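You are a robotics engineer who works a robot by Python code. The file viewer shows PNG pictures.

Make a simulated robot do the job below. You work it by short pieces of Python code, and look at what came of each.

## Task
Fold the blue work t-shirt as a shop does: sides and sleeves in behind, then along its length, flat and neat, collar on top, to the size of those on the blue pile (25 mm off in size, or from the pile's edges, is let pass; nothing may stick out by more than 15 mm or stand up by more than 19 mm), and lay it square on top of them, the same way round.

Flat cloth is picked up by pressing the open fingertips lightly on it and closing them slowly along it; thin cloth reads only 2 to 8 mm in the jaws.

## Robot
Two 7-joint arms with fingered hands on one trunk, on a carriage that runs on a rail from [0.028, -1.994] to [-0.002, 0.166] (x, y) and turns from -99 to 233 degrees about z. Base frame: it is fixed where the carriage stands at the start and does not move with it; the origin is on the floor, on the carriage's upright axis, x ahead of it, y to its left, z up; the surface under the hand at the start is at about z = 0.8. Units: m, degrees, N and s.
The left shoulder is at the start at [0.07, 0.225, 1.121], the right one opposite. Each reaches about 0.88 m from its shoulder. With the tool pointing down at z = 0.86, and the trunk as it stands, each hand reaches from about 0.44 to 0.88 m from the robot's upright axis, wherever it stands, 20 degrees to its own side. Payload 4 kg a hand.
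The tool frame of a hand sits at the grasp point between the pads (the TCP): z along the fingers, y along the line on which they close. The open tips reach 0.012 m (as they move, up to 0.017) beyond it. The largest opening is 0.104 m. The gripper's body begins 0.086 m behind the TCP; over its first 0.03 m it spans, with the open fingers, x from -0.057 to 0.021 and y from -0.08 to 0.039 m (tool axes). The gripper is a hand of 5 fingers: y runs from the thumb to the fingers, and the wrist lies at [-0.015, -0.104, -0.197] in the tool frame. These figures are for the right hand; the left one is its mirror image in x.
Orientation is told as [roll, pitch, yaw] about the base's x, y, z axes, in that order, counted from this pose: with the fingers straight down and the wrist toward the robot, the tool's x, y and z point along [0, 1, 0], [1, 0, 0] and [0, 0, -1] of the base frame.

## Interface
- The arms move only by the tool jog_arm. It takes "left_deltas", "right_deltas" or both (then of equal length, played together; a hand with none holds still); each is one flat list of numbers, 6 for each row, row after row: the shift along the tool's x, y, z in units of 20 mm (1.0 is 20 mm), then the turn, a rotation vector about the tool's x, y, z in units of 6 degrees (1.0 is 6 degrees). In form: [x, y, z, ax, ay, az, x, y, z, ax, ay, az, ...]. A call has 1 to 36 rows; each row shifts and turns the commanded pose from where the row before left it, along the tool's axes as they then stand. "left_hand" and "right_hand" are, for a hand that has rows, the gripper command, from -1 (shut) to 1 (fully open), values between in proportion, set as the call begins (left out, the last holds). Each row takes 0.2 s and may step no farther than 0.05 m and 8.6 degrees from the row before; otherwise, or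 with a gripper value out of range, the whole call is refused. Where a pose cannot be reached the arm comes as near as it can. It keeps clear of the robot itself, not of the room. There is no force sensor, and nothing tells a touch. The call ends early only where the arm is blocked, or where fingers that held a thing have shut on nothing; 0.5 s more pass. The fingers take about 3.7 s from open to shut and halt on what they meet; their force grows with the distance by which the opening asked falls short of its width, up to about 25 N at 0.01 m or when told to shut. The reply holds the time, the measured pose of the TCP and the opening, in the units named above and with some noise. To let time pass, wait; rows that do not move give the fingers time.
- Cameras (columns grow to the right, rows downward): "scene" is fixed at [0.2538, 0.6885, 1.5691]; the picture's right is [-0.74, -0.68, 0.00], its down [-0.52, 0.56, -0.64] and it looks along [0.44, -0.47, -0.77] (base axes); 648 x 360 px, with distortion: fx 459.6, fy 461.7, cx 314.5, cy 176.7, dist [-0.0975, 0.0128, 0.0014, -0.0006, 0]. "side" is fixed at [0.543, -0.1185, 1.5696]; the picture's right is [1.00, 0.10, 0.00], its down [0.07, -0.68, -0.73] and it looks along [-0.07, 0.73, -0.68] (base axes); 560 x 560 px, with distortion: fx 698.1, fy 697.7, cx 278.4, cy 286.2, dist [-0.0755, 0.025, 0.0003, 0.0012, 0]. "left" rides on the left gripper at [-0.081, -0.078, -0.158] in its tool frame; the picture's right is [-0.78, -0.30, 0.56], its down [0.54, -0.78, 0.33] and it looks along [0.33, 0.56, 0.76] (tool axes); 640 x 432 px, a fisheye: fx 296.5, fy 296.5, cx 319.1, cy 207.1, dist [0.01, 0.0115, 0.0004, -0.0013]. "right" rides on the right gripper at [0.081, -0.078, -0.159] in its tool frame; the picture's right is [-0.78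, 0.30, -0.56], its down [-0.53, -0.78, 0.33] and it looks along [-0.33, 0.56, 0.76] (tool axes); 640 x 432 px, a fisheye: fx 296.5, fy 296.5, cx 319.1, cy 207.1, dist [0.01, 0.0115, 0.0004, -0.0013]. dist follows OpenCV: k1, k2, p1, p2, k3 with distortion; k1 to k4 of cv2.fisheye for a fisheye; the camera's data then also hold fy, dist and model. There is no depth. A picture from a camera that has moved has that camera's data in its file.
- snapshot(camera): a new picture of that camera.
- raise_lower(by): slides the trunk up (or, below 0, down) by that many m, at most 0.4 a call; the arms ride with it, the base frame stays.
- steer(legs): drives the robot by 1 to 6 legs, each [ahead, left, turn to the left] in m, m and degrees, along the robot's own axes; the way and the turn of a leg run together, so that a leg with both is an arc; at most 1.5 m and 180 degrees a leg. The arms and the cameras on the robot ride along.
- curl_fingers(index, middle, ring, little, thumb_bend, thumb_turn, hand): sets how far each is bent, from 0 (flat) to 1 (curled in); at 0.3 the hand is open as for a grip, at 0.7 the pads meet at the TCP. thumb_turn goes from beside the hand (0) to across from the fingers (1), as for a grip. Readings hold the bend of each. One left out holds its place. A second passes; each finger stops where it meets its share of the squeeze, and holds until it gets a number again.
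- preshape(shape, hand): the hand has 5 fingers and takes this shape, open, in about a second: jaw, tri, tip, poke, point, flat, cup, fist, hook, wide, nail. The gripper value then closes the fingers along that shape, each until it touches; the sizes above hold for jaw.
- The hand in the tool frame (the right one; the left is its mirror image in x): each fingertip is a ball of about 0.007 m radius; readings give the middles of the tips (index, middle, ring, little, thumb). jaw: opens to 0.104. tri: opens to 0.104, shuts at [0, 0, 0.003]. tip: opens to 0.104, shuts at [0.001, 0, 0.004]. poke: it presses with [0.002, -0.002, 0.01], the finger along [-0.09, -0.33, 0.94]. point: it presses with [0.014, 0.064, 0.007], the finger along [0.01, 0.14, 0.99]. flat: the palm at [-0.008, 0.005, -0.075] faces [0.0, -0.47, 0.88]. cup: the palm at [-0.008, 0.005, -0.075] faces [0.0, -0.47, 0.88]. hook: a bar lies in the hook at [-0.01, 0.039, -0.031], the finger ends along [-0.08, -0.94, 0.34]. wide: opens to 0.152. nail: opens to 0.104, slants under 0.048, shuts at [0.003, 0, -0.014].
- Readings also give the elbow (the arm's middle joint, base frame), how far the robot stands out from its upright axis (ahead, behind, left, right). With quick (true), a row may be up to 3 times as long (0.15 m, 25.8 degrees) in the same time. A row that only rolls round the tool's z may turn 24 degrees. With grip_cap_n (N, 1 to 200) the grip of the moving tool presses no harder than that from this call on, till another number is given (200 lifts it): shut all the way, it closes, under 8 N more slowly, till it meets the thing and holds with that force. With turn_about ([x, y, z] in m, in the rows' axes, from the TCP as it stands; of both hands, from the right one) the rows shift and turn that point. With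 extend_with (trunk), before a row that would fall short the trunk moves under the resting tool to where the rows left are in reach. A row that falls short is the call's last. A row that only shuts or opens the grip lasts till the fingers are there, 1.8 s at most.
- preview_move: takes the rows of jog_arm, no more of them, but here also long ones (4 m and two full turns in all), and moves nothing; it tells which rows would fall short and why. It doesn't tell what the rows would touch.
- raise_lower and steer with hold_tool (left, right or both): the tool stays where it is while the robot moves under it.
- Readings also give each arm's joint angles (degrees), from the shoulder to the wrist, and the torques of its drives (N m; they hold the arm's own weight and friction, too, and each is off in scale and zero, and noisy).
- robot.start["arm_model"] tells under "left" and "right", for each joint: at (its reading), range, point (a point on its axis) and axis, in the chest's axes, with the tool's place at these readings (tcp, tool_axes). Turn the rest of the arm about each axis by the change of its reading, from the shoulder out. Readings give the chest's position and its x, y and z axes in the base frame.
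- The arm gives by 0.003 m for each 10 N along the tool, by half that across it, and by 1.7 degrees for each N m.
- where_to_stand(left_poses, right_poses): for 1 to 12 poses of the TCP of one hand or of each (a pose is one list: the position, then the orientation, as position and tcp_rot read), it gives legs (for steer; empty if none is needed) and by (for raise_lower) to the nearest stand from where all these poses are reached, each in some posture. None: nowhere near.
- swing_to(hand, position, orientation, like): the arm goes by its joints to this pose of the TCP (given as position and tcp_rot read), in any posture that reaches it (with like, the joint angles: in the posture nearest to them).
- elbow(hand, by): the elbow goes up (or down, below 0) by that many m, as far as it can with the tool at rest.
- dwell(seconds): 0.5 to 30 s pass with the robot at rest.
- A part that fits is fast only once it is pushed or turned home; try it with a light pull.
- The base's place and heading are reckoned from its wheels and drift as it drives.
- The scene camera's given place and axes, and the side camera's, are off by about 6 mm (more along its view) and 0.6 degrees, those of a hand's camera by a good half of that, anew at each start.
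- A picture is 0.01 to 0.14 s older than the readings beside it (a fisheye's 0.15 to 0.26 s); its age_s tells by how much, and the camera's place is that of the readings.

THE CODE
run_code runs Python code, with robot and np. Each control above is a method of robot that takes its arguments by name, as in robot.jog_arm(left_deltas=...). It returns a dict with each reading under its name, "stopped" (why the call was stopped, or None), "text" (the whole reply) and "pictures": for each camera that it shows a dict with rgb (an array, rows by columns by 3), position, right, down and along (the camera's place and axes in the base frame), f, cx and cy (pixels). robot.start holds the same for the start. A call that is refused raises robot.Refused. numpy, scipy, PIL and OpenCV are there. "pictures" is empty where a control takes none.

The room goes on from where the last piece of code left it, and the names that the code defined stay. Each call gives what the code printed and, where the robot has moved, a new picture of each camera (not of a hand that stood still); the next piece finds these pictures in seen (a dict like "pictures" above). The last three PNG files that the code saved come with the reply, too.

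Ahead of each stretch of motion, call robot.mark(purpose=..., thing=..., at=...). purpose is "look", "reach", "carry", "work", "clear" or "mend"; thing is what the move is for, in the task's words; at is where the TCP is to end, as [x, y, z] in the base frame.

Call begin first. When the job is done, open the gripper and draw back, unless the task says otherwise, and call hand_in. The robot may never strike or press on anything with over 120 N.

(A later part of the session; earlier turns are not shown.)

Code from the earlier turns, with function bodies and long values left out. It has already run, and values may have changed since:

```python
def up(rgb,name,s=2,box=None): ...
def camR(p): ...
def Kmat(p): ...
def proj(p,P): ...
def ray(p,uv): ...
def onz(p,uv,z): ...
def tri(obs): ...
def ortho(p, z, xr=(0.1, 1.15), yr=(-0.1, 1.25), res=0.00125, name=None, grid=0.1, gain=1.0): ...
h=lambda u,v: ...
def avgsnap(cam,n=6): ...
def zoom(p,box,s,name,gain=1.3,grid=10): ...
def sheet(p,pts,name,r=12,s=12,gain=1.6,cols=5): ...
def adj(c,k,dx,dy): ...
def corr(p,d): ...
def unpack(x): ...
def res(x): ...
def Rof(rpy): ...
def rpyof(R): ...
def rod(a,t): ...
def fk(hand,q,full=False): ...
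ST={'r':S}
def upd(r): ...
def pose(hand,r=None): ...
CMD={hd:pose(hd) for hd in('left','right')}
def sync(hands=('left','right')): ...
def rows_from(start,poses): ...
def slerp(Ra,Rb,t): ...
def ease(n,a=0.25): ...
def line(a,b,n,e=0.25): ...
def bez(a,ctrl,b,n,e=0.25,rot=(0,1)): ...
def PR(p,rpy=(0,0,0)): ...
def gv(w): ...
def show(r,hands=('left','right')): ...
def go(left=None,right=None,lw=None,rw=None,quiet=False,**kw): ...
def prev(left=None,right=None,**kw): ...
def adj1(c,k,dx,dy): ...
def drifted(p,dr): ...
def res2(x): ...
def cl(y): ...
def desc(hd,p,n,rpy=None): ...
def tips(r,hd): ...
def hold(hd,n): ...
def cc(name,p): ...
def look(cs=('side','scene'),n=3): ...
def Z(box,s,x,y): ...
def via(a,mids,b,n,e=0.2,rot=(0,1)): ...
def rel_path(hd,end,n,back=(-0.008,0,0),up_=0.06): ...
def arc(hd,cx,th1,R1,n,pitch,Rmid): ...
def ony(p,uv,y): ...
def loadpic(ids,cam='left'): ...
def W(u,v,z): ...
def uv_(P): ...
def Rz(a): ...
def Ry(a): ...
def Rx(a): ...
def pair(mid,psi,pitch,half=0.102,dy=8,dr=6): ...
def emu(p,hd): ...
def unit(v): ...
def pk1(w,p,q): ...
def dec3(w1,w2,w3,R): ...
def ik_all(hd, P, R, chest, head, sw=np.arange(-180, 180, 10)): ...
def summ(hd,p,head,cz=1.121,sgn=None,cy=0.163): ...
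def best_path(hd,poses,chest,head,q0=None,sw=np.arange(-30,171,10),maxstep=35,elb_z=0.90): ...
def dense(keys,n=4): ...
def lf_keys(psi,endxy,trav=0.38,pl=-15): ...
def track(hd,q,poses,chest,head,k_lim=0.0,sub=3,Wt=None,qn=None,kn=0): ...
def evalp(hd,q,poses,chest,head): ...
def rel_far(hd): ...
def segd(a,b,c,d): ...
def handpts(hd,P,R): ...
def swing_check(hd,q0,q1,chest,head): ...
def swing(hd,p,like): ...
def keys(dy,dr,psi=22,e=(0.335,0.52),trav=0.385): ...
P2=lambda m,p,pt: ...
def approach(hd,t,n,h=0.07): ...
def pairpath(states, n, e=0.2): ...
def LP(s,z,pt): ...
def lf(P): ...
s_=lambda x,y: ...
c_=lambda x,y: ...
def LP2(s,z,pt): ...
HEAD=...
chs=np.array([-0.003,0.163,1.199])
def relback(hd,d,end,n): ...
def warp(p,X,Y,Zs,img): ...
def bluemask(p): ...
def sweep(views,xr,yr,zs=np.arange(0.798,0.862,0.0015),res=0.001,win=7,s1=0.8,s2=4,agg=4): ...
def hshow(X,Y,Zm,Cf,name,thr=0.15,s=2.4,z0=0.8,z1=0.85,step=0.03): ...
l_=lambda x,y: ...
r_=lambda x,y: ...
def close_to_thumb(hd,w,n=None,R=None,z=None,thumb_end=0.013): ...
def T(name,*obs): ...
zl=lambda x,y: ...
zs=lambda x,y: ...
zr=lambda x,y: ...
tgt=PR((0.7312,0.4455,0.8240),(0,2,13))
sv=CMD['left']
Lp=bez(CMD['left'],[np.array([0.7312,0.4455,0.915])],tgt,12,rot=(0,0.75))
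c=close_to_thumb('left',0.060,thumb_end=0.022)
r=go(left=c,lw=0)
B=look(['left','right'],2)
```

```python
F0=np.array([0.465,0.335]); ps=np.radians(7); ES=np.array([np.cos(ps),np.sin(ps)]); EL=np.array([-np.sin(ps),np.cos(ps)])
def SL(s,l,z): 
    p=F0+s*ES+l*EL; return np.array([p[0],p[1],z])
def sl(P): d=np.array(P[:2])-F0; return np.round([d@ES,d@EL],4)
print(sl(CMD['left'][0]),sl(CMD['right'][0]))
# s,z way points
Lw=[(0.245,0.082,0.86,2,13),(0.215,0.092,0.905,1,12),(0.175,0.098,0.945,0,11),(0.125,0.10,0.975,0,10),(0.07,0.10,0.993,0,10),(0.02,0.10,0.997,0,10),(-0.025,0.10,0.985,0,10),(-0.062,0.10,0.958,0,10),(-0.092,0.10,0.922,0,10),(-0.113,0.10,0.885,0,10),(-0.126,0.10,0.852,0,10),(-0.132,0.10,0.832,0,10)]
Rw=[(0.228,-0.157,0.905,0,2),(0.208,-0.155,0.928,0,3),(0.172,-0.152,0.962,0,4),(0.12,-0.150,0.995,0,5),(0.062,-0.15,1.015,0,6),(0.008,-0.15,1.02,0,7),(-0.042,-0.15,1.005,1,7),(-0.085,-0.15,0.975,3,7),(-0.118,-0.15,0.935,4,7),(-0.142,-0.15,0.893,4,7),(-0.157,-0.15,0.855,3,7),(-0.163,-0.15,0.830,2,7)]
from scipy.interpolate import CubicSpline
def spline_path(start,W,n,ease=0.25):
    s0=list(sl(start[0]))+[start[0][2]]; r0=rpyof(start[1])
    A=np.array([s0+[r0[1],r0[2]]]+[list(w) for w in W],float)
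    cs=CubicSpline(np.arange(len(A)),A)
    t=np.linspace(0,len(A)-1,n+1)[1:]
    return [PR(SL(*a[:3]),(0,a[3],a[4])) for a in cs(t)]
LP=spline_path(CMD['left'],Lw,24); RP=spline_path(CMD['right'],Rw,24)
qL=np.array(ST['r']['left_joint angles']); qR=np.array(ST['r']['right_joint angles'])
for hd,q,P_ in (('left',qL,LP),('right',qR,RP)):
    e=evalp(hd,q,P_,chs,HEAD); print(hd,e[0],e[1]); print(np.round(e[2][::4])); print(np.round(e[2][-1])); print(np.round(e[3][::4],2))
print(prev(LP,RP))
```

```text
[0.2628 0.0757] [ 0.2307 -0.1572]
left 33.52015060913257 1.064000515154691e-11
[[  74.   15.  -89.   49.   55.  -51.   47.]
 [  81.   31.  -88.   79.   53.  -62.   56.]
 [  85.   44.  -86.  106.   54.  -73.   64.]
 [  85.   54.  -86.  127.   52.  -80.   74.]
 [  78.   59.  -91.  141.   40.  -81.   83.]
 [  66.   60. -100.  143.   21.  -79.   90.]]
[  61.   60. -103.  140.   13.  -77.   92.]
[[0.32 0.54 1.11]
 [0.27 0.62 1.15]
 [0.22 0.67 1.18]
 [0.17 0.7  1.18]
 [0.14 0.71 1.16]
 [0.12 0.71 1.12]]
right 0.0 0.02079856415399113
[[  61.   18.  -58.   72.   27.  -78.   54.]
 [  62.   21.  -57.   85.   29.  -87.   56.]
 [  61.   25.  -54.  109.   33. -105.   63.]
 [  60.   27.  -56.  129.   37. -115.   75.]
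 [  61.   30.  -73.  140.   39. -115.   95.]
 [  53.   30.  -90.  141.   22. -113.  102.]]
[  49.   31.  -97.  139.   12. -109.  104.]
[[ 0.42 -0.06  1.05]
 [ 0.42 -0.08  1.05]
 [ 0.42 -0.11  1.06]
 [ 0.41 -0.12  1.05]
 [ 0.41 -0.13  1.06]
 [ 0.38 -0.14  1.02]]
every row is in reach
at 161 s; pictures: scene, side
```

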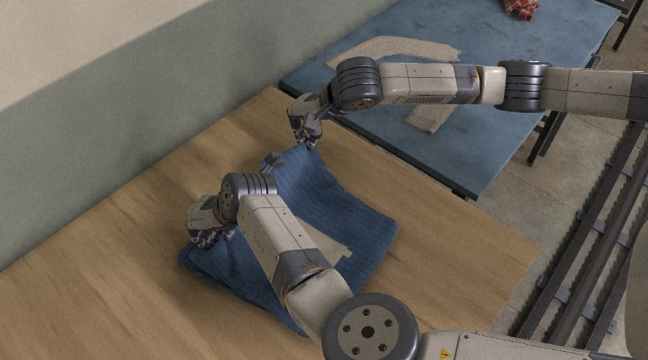

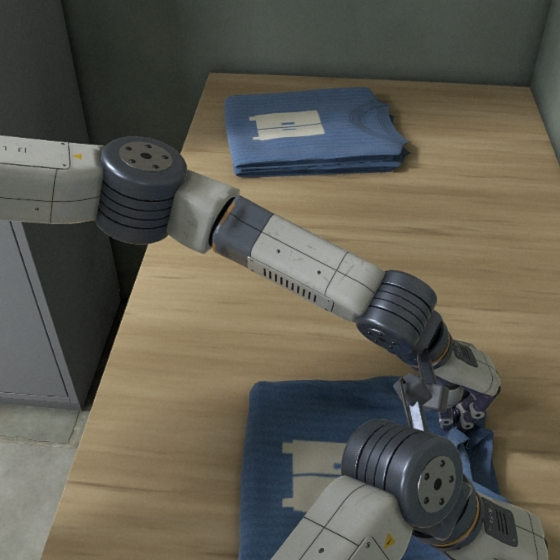

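```python
pit=[-1,-3,-6,-9,-11,-11,-8,-4,-1,1,2,2]
Rw=[(w[0],w[1],w[2],p,w[4]) for w,p in zip(Rw,pit)]
RP=spline_path(CMD['right'],Rw,24)
e=evalp('right',qR,RP,chs,HEAD); print(e[0],e[1]); print(np.round(e[2][::3]))
t=prev(LP,RP); print(t)
if t.startswith('every'):
    robot.mark(purpose='mend',thing='collar half of the blue work t-shirt',at=list(LP[-1][0]))
    r=go(left=LP[:9],right=RP[:9])
```

```text
0.0 0.03373057011614565
[[  61.   18.  -58.   73.   26.  -78.   55.]
 [  60.   21.  -58.   83.   25.  -83.   57.]
 [  60.   25.  -57.  102.   24.  -93.   62.]
 [  59.   28.  -58.  121.   22. -106.   68.]
 [  57.   27.  -60.  135.   23. -115.   75.]
 [  59.   28.  -71.  142.   30. -115.   90.]
 [  58.   29.  -85.  143.   26. -115.  101.]
 [  52.   30.  -94.  141.   16. -112.  104.]]
every row is in reach
t 163.5 stopped None base [-0.0008, 0.1621, 12.4] chest [-0.0023, 0.163, 1.1988]
  left [0.5492 0.4458 0.9842] [0.1, 0.1, 9.7] err mm [-0.3 -0.4 -1.4] w 0.0 elbow [0.219, 0.671, 1.177] q [84.9, 44.4, -86.3, 106.0, 53.9, -72.9, 63.4]
  right [0.5731 0.1969 1.0073] [0.0, -10.0, 5.3] err mm [-0.4 -0.4  0.5] w 0.0 elbow [0.41, -0.121, 1.05] q [59.4, 27.4, -57.4, 115.5, 22.9, -102.5, 66.3]
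at 164 s; pictures: scene, right, left, side
```

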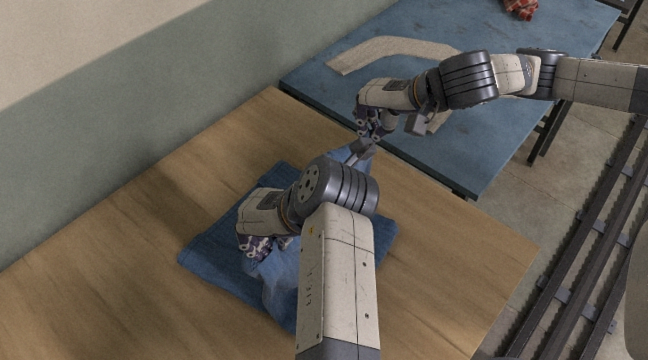

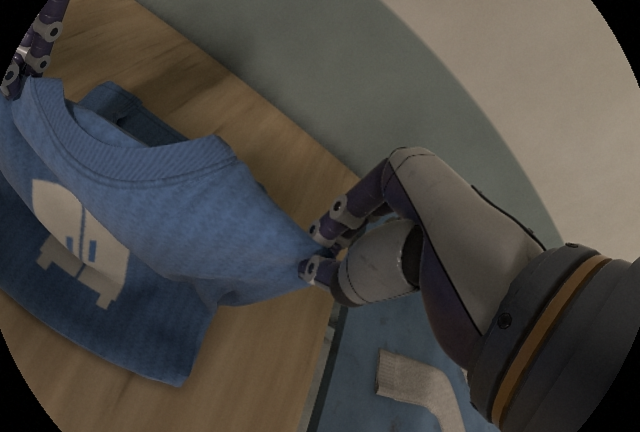

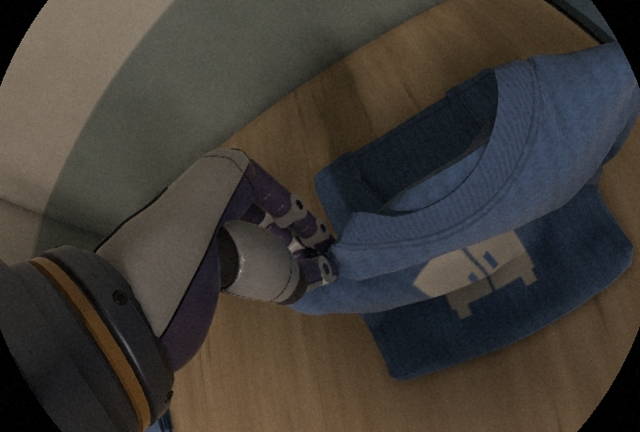

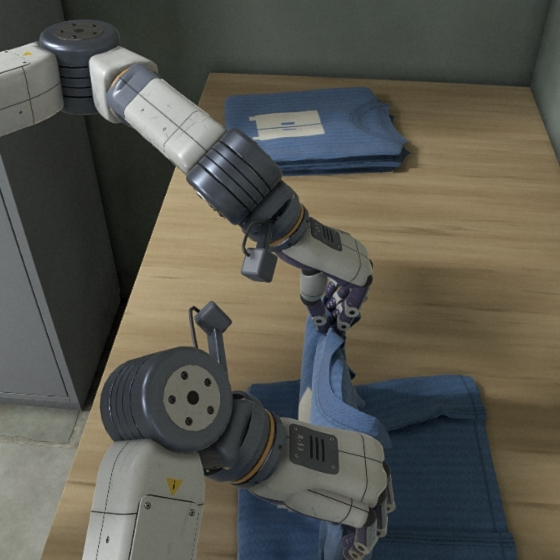

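```python
t=prev(LP[9:],RP[9:]); print(t)
r=go(left=LP[9:],right=RP[9:])
B=look(['scene','side','left','right'],3)
zoom(B['side'],(100,330,520,560),2.6,'zs.png',gain=1.5,grid=20)
zoom(B['scene'],(150,130,520,360),3,'zc.png',gain=1.5,grid=20)
```

```text
every row is in reach
t 168.9 stopped None base [-0.0008, 0.1621, 12.4] chest [-0.0028, 0.1629, 1.2001]
  left [0.321  0.4169 0.8317] [0.2, 0.1, 9.7] err mm [-0.8 -1.3 -0.3] w 0.0 elbow [0.116, 0.709, 1.104] q [60.9, 59.4, -102.8, 140.3, 13.0, -77.5, 91.8]
  right [0.3209 0.166  0.8306] [0.1, 2.0, 6.9] err mm [-0.6 -0.3  0.6] w 0.0 elbow [0.418, -0.115, 1.065] q [65.8, 26.9, -112.1, 138.6, 21.1, -104.8, 119.9]
at 169 s; pictures: scene, right, left, side, zs.png, zc.png
```

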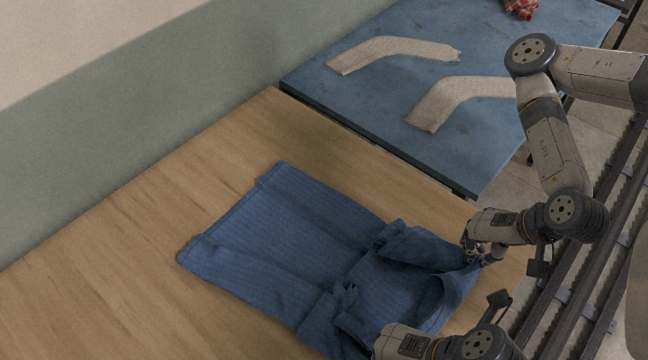

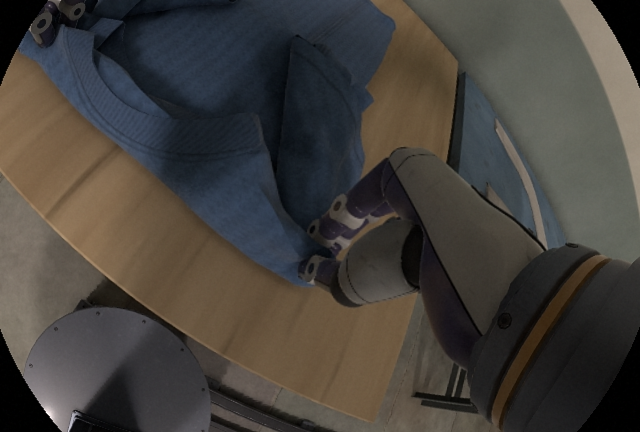

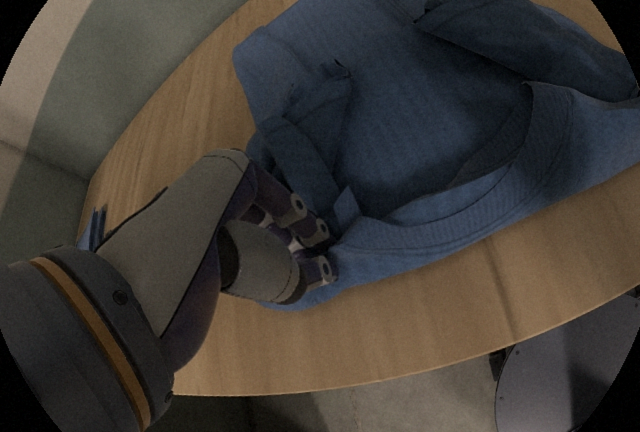

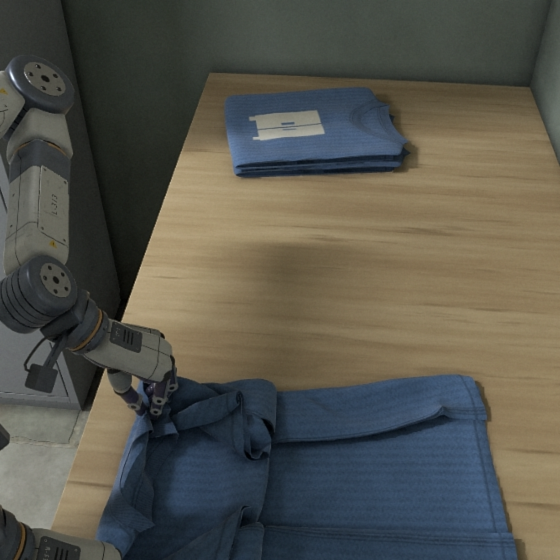

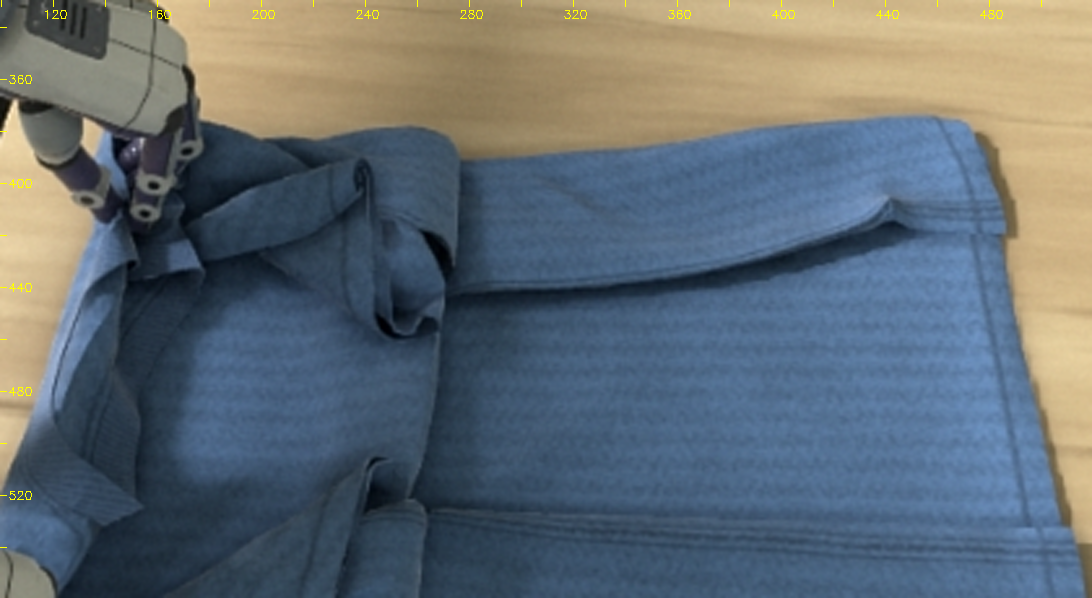

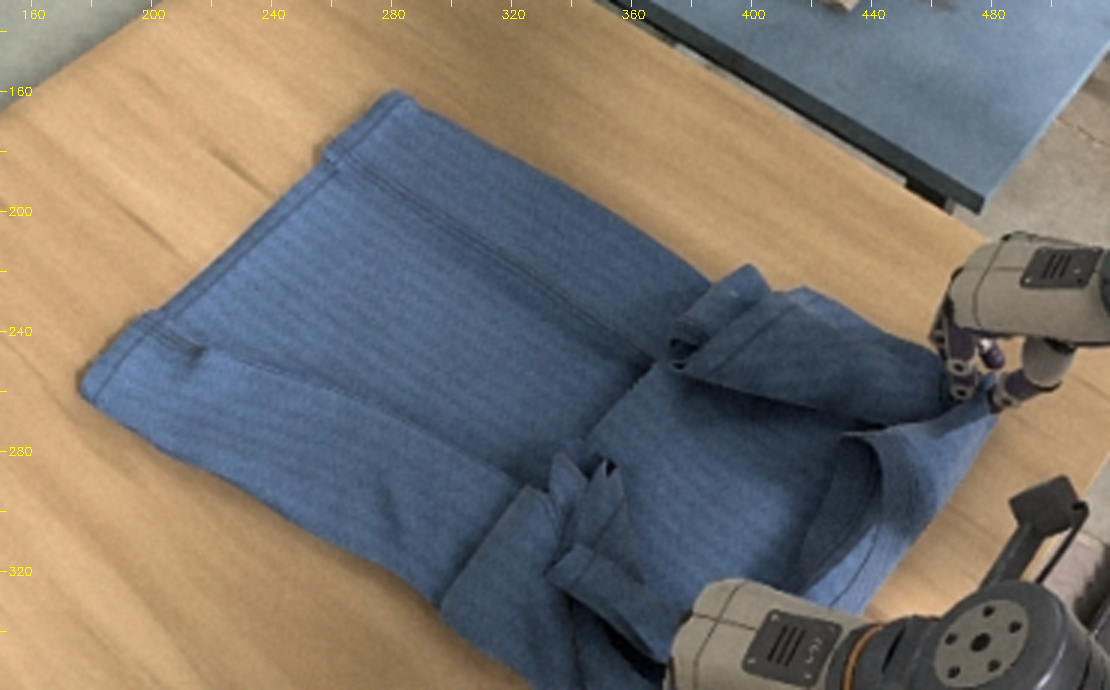

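```python
B=look(['scene','side','left','right'],5)
ortho(B['scene'],0.81,(0.22,0.86),(0.08,0.62),res=0.00055,name='o1.png',grid=0.05,gain=1.5)
ortho(B['side'],0.81,(0.22,0.86),(0.08,0.62),res=0.00055,name='o2.png',grid=0.05,gain=1.5)
X,Y,Zm,Cf=sweep([B['scene'],B['side']],(0.26,0.84),(0.14,0.60),zs=np.arange(0.793,0.88,0.0015),res=0.0015,win=7,agg=4)
hshow(X,Y,Zm,Cf,'h.png',s=3,z0=0.795,z1=0.87,step=0.03)
```

```text
at 169 s; pictures: o1.png, o2.png, h.png
```

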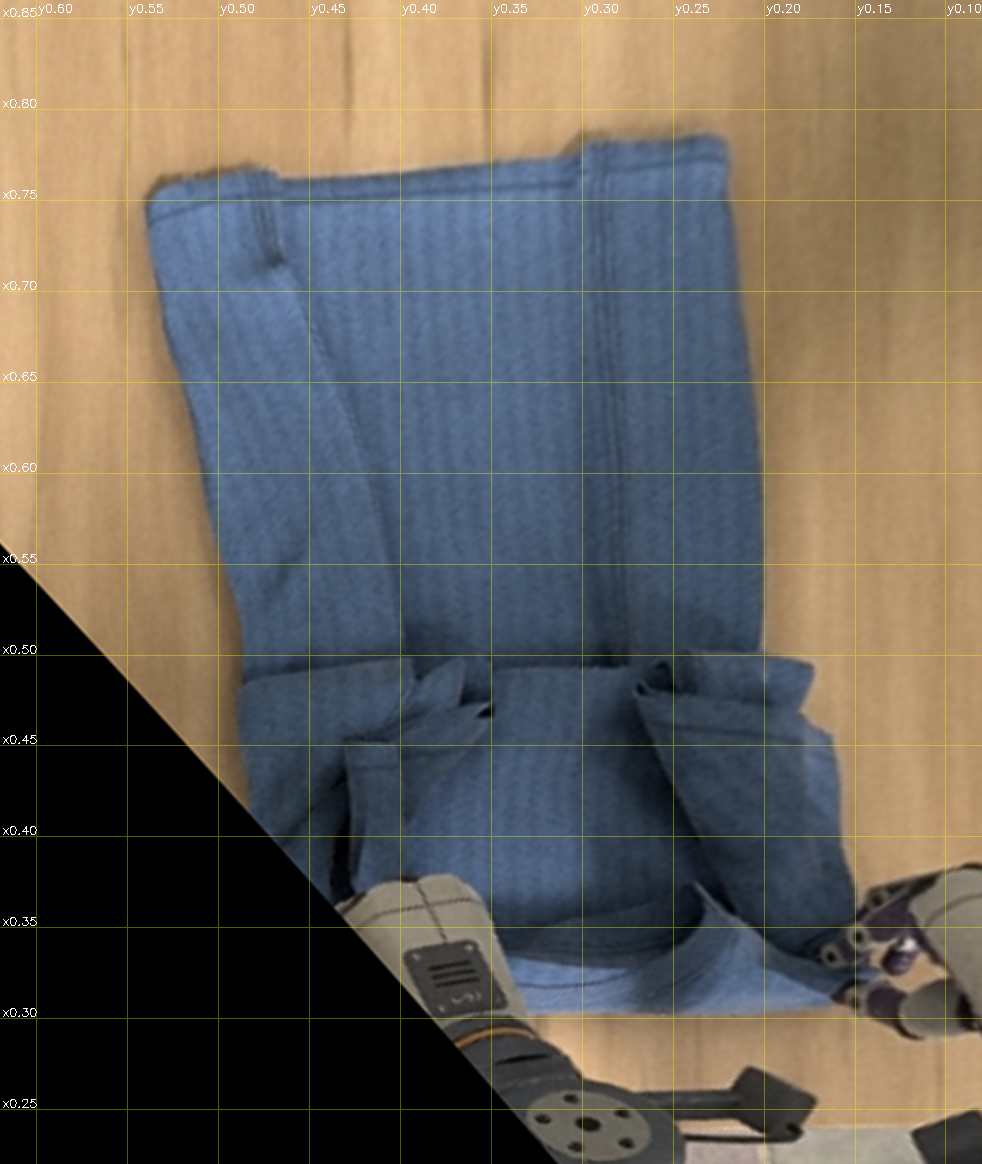

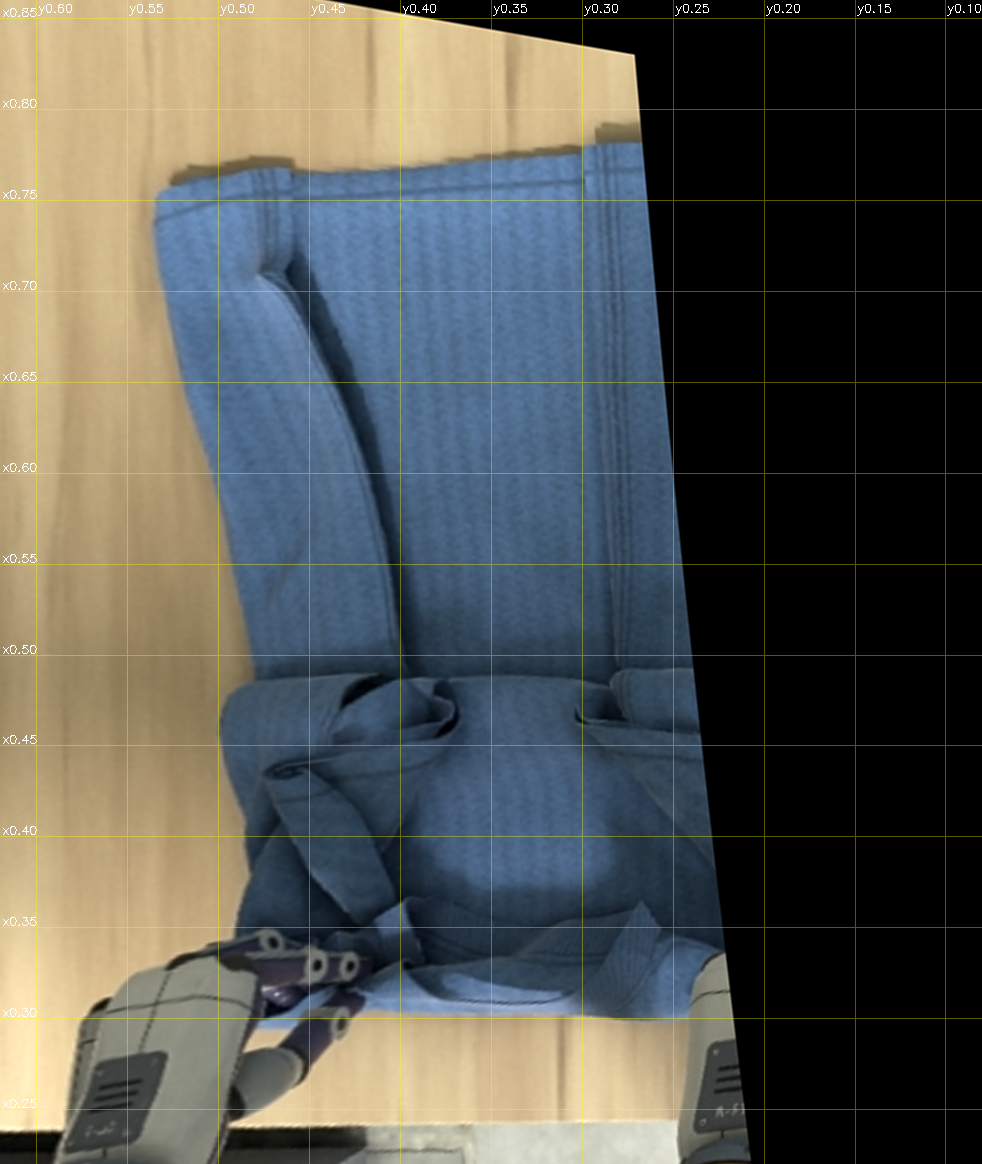

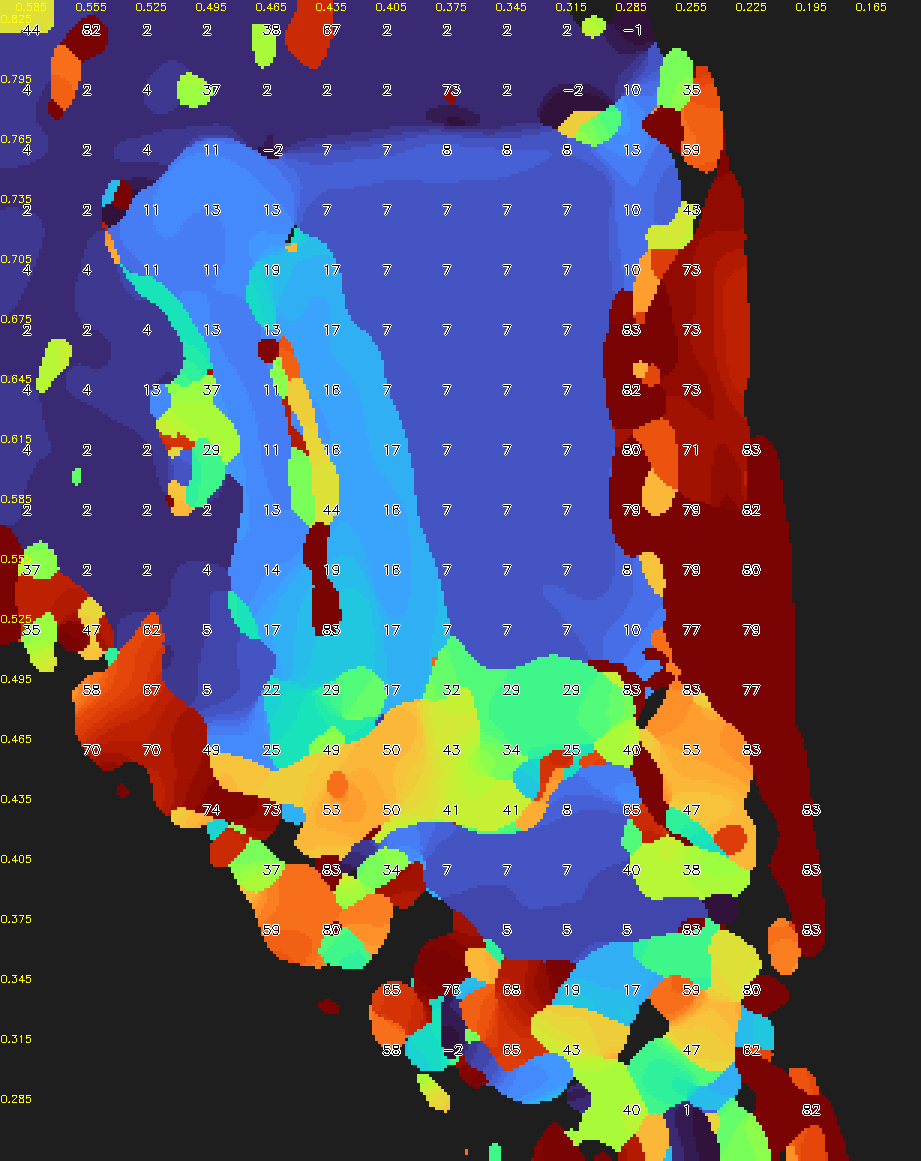

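```python
qL=np.array(ST['r']['left_joint angles']); qR=np.array(ST['r']['right_joint angles'])
aL=CMD['left']; aR=CMD['right']
bL=PR(aL[0]+np.array([-0.022,-0.003,0.002]),(0,6,10)); bR=PR(aR[0]+np.array([-0.018,-0.003,0.002]),(0,8,7))
cL=PR(aL[0]+np.array([-0.015,0.02,0.095]),(0,14,10)); cR=PR(aR[0]+np.array([0.01,-0.01,0.095]),(0,8,7))
LP=line(aL,bL,7,e=0.05)+bez(bL,[bL[0]+np.array([-0.012,0,0.04])],cL,6)
RP=line(aR,bR,7,e=0.05)+bez(bR,[bR[0]+np.array([0.0,-0.005,0.05])],cR,6)
for hd,q,P_ in (('left',qL,LP),('right',qR,RP)):
    e=evalp(hd,q,P_,chs,HEAD); print(hd,e[0],e[1]); print(np.round(e[2][::3]))
print(prev(LP,RP))
zoom(B['left'],(200,20,520,330),3.2,'zl.png',gain=2.2,grid=20)
zoom(B['right'],(0,0,420,320),2.8,'zr.png',gain=2.0,grid=20)
```

```text
left 33.6667055481866 0.01274440051637986
[[  61.   60. -103.  141.   14.  -78.   92.]
 [  62.   60. -102.  141.   18.  -78.   91.]
 [  62.   60. -102.  142.   21.  -78.   90.]
 [  70.   63.  -97.  144.   37.  -80.   85.]
 [  78.   66.  -91.  144.   55.  -81.   78.]]
right 7.996834070575716 0.011546432205679583
[[  66.   27. -112.  139.   22. -104.  120.]
 [  66.   27. -110.  139.   25. -104.  119.]
 [  65.   28. -109.  140.   28. -103.  119.]
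 [  70.   29. -102.  144.   37. -107.  118.]
 [  75.   32.  -94.  144.   47. -107.  114.]]
left hand would fall short: row 9, 10 (row 9: joint 4 at its end (1 is at the shoulder); short by 0.008 m and 1.0 degrees; another posture of the arm reaches the last pose; with extend_with the robot looks for a place from which the rows are in reach)
right hand would fall short: row 11, 13 (row 11: joint 4 at its end (1 is at the shoulder); short by 0.021 m and 0.0 degrees; the last pose is in reach with the trunk moved by 0.05 m; with extend_with the robot looks for a place from which the rows are in reach)
at 169 s; pictures: scene, side, zl.png, zr.png
```

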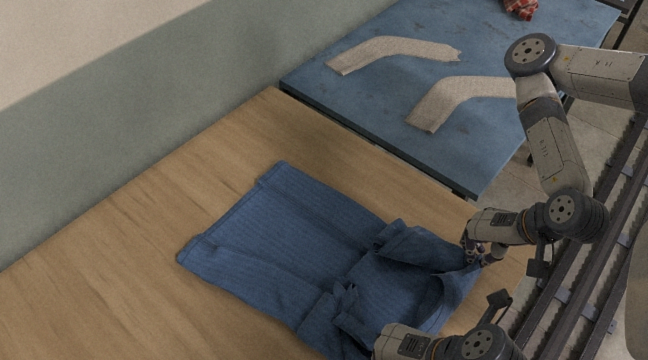

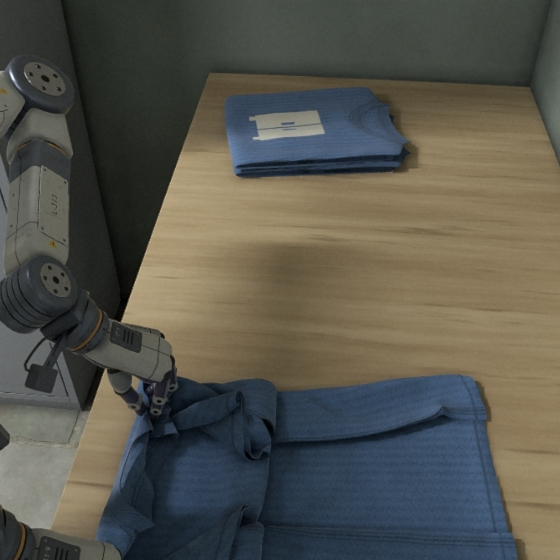

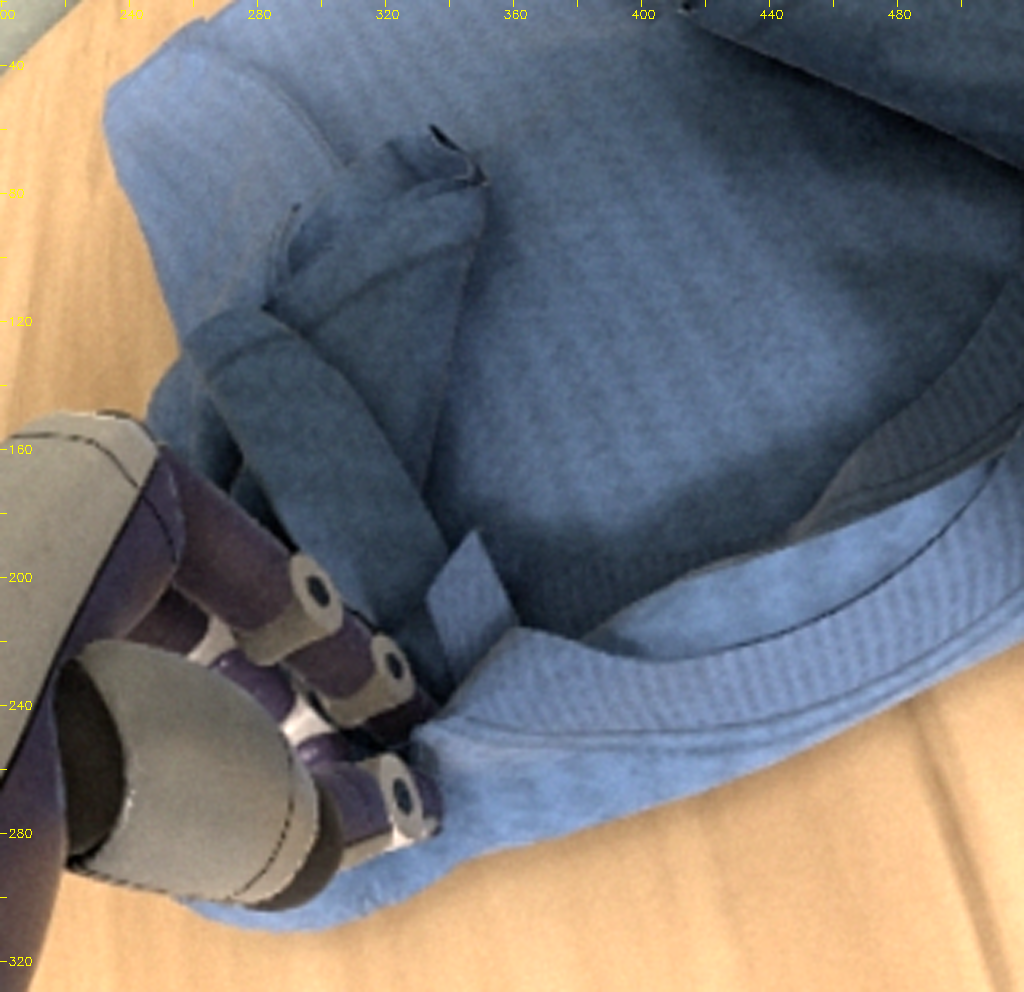

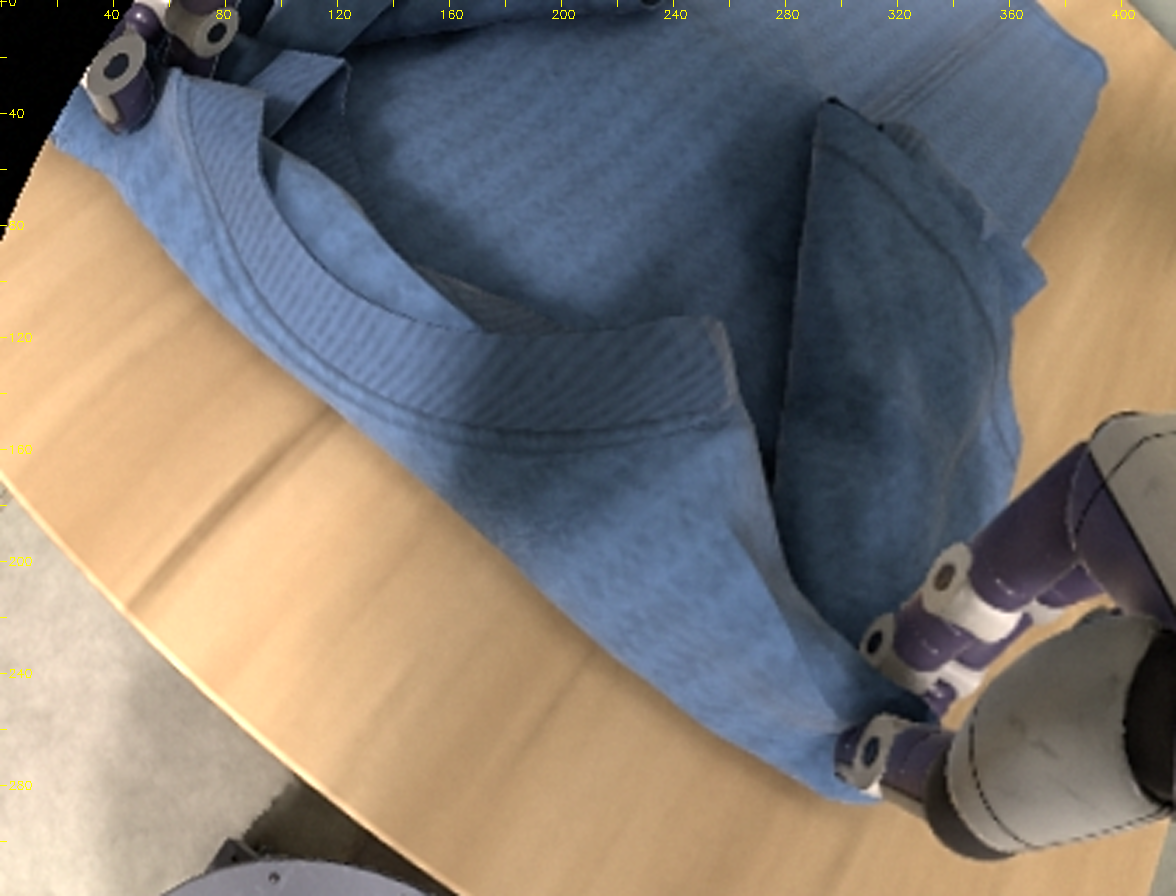

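```python
for p1,p2,p3 in ((8,18,22),(10,22,26),(12,25,30)):
    bL=PR(aL[0]+np.array([-0.022,-0.003,0.002]),(0,p1,10)); bR=PR(aR[0]+np.array([-0.018,-0.003,0.003]),(0,p1,7))
    mL=PR(aL[0]+np.array([-0.028,0.0,0.05]),(0,p2,10)); mR=PR(aR[0]+np.array([-0.012,-0.006,0.05]),(0,p2-4,7))
    cL=PR(aL[0]+np.array([0.04,0.06,0.11]),(0,p3-12,0)); cR=PR(aR[0]+np.array([0.08,-0.02,0.11]),(0,p3-20,7))
    LP=line(aL,bL,7,e=0.05)+line(bL,mL,3,e=0.05)+bez(mL,[mL[0]+np.array([0.0,0.0,0.04])],cL,5,rot=(0.3,1))
    RP=line(aR,bR,7,e=0.05)+line(bR,mR,3,e=0.05)+bez(mR,[mR[0]+np.array([0.02,0.0,0.04])],cR,5,rot=(0.3,1))
    for hd,q,P_ in (('left',qL,LP),('right',qR,RP)):
        e=evalp(hd,q,P_,chs,HEAD); print(hd,round(e[0],1),round(e[1],4),np.round(e[2][:,3].max()),np.round(e[2][:,5].min()))
    t=prev(LP,RP); print(p1,t)
    if t.startswith('every'): break
```

```text
left 33.4 0.0 142.0 -82.0
right 10.5 0.0 142.0 -104.0
8 every row is in reach
at 169 s; pictures: scene, side
```

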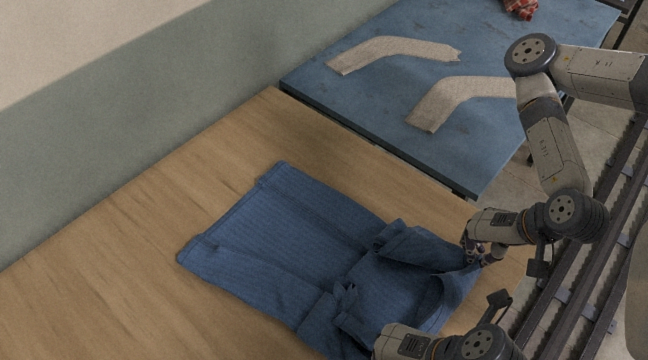

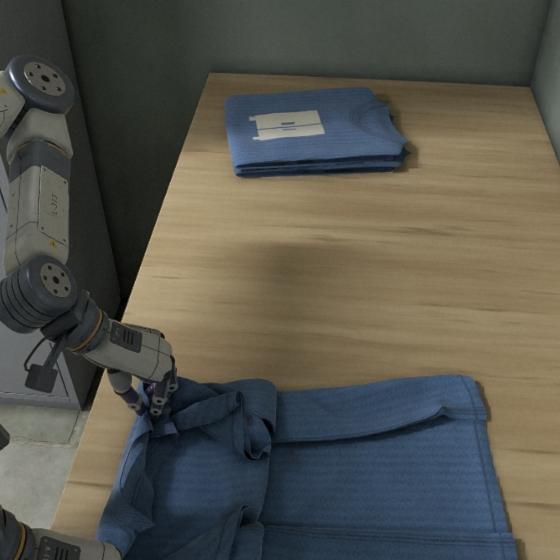

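```python
robot.mark(purpose='mend',thing='shoulders of the blue work t-shirt',at=list(LP[-1][0]))
r=go(left=LP,right=RP,lw=0.045,rw=0.045)
B=look(['scene','side','left','right'],4)
ortho(B['scene'],0.815,(0.20,0.60),(0.08,0.58),res=0.0005,name='o1.png',grid=0.05,gain=1.7)
ortho(B['side'],0.815,(0.20,0.60),(0.08,0.58),res=0.0005,name='o2.png',grid=0.05,gain=1.7)
```

```text
t 173.0 stopped None base [-0.0008, 0.1621, 12.4] chest [-0.0027, 0.163, 1.1992]
  left [0.361  0.4771 0.9417] [0.0, 10.3, -0.1] err mm [-0.8 -1.1 -0.3] w 0.0449 elbow [0.081, 0.731, 1.177] q [80.5, 69.8, -89.2, 134.0, 59.9, -70.6, 56.4]
  right [0.4022 0.1458 0.9403] [0.0, 2.0, 7.0] err mm [ 0.7 -0.5  0.3] w 0.0467 elbow [0.421, -0.181, 1.15] q [80.1, 39.7, -94.6, 141.2, 43.0, -99.1, 104.9]
at 173 s; pictures: scene, right, left, side, o1.png, o2.png
```

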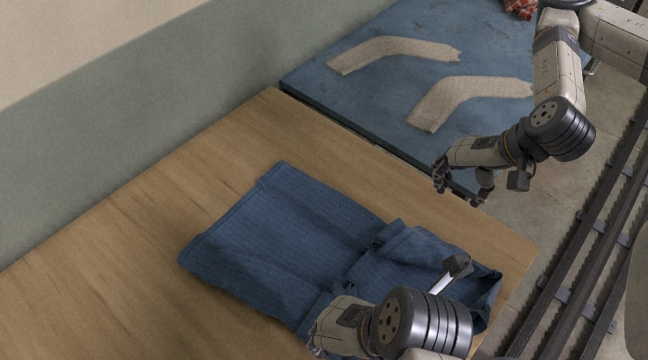

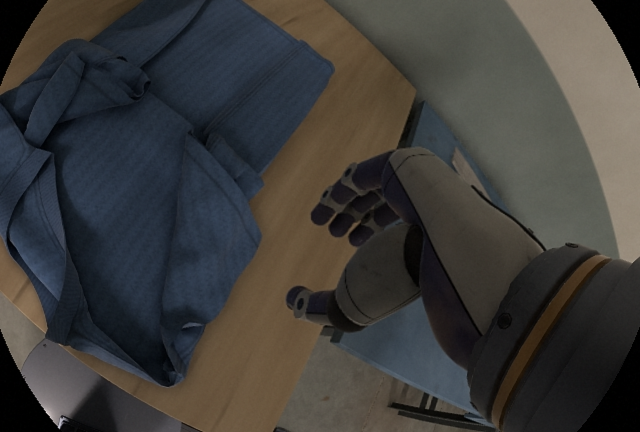

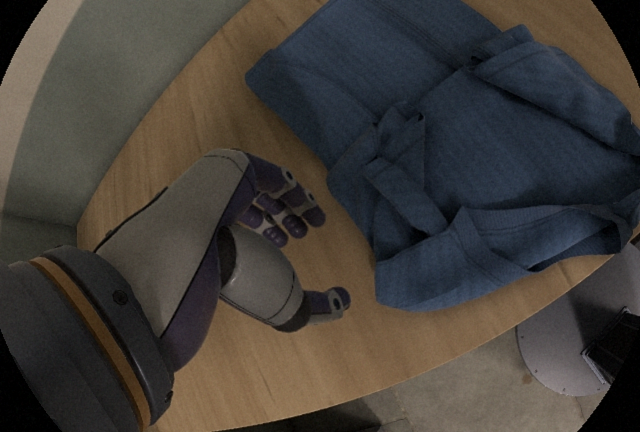

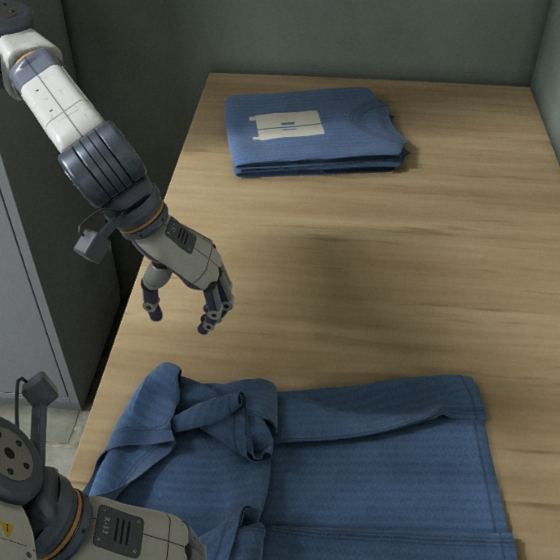

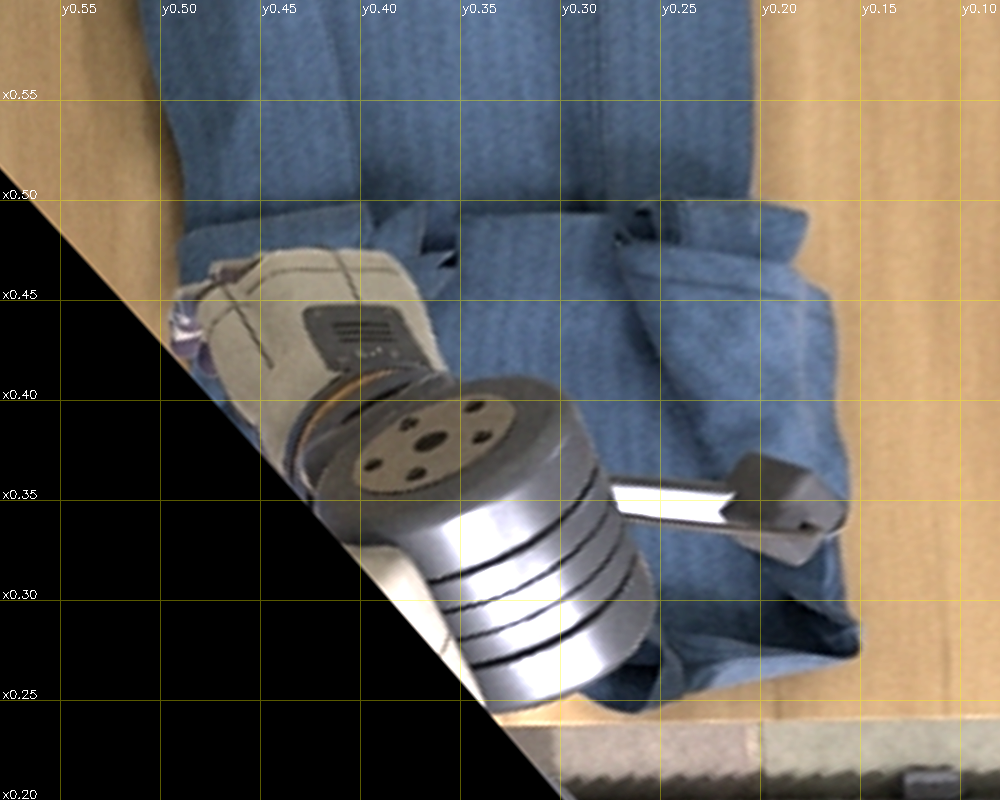

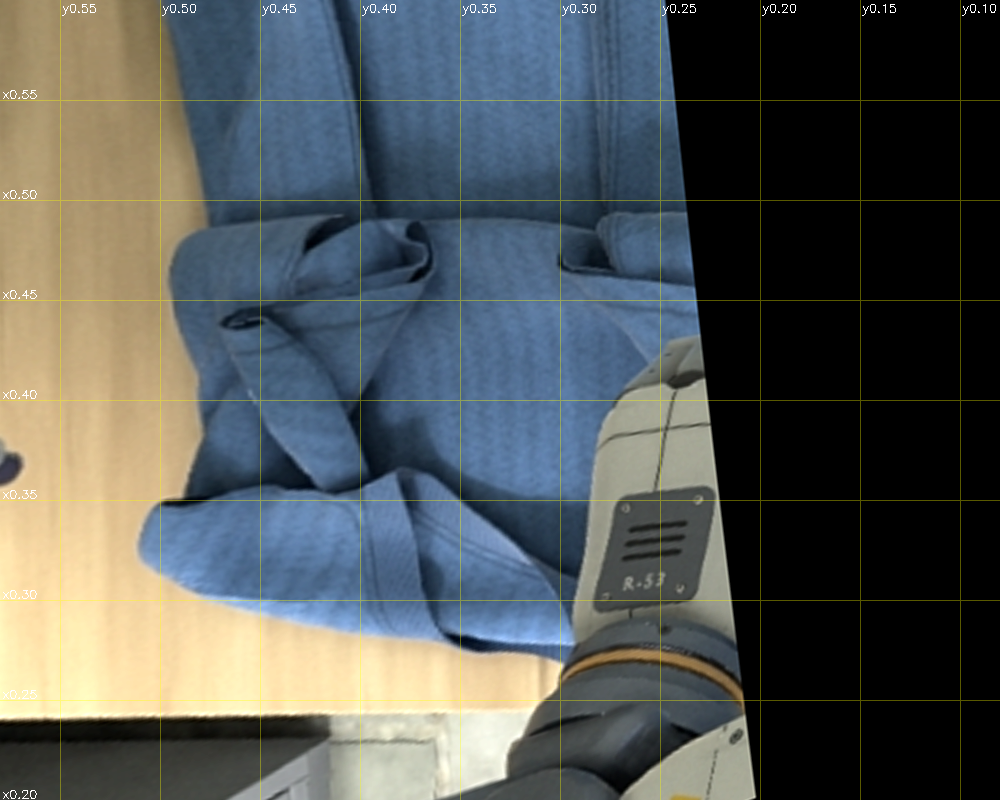

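```python
zoom(B['left'],(310,0,640,330),3.2,'zl.png',gain=2.4,grid=20)
zoom(B['right'],(0,20,340,410),2.8,'zr.png',gain=2.3,grid=20)
X,Y,Zm,Cf=sweep([B['left'],B['right']],(0.22,0.54),(0.12,0.54),zs=np.arange(0.793,0.885,0.0012),res=0.001,win=5,agg=3)
hshow(X,Y,Zm,Cf,'h.png',s=2.8,z0=0.795,z1=0.87,step=0.02)
```

```text
at 173 s; pictures: zl.png, zr.png, h.png
```

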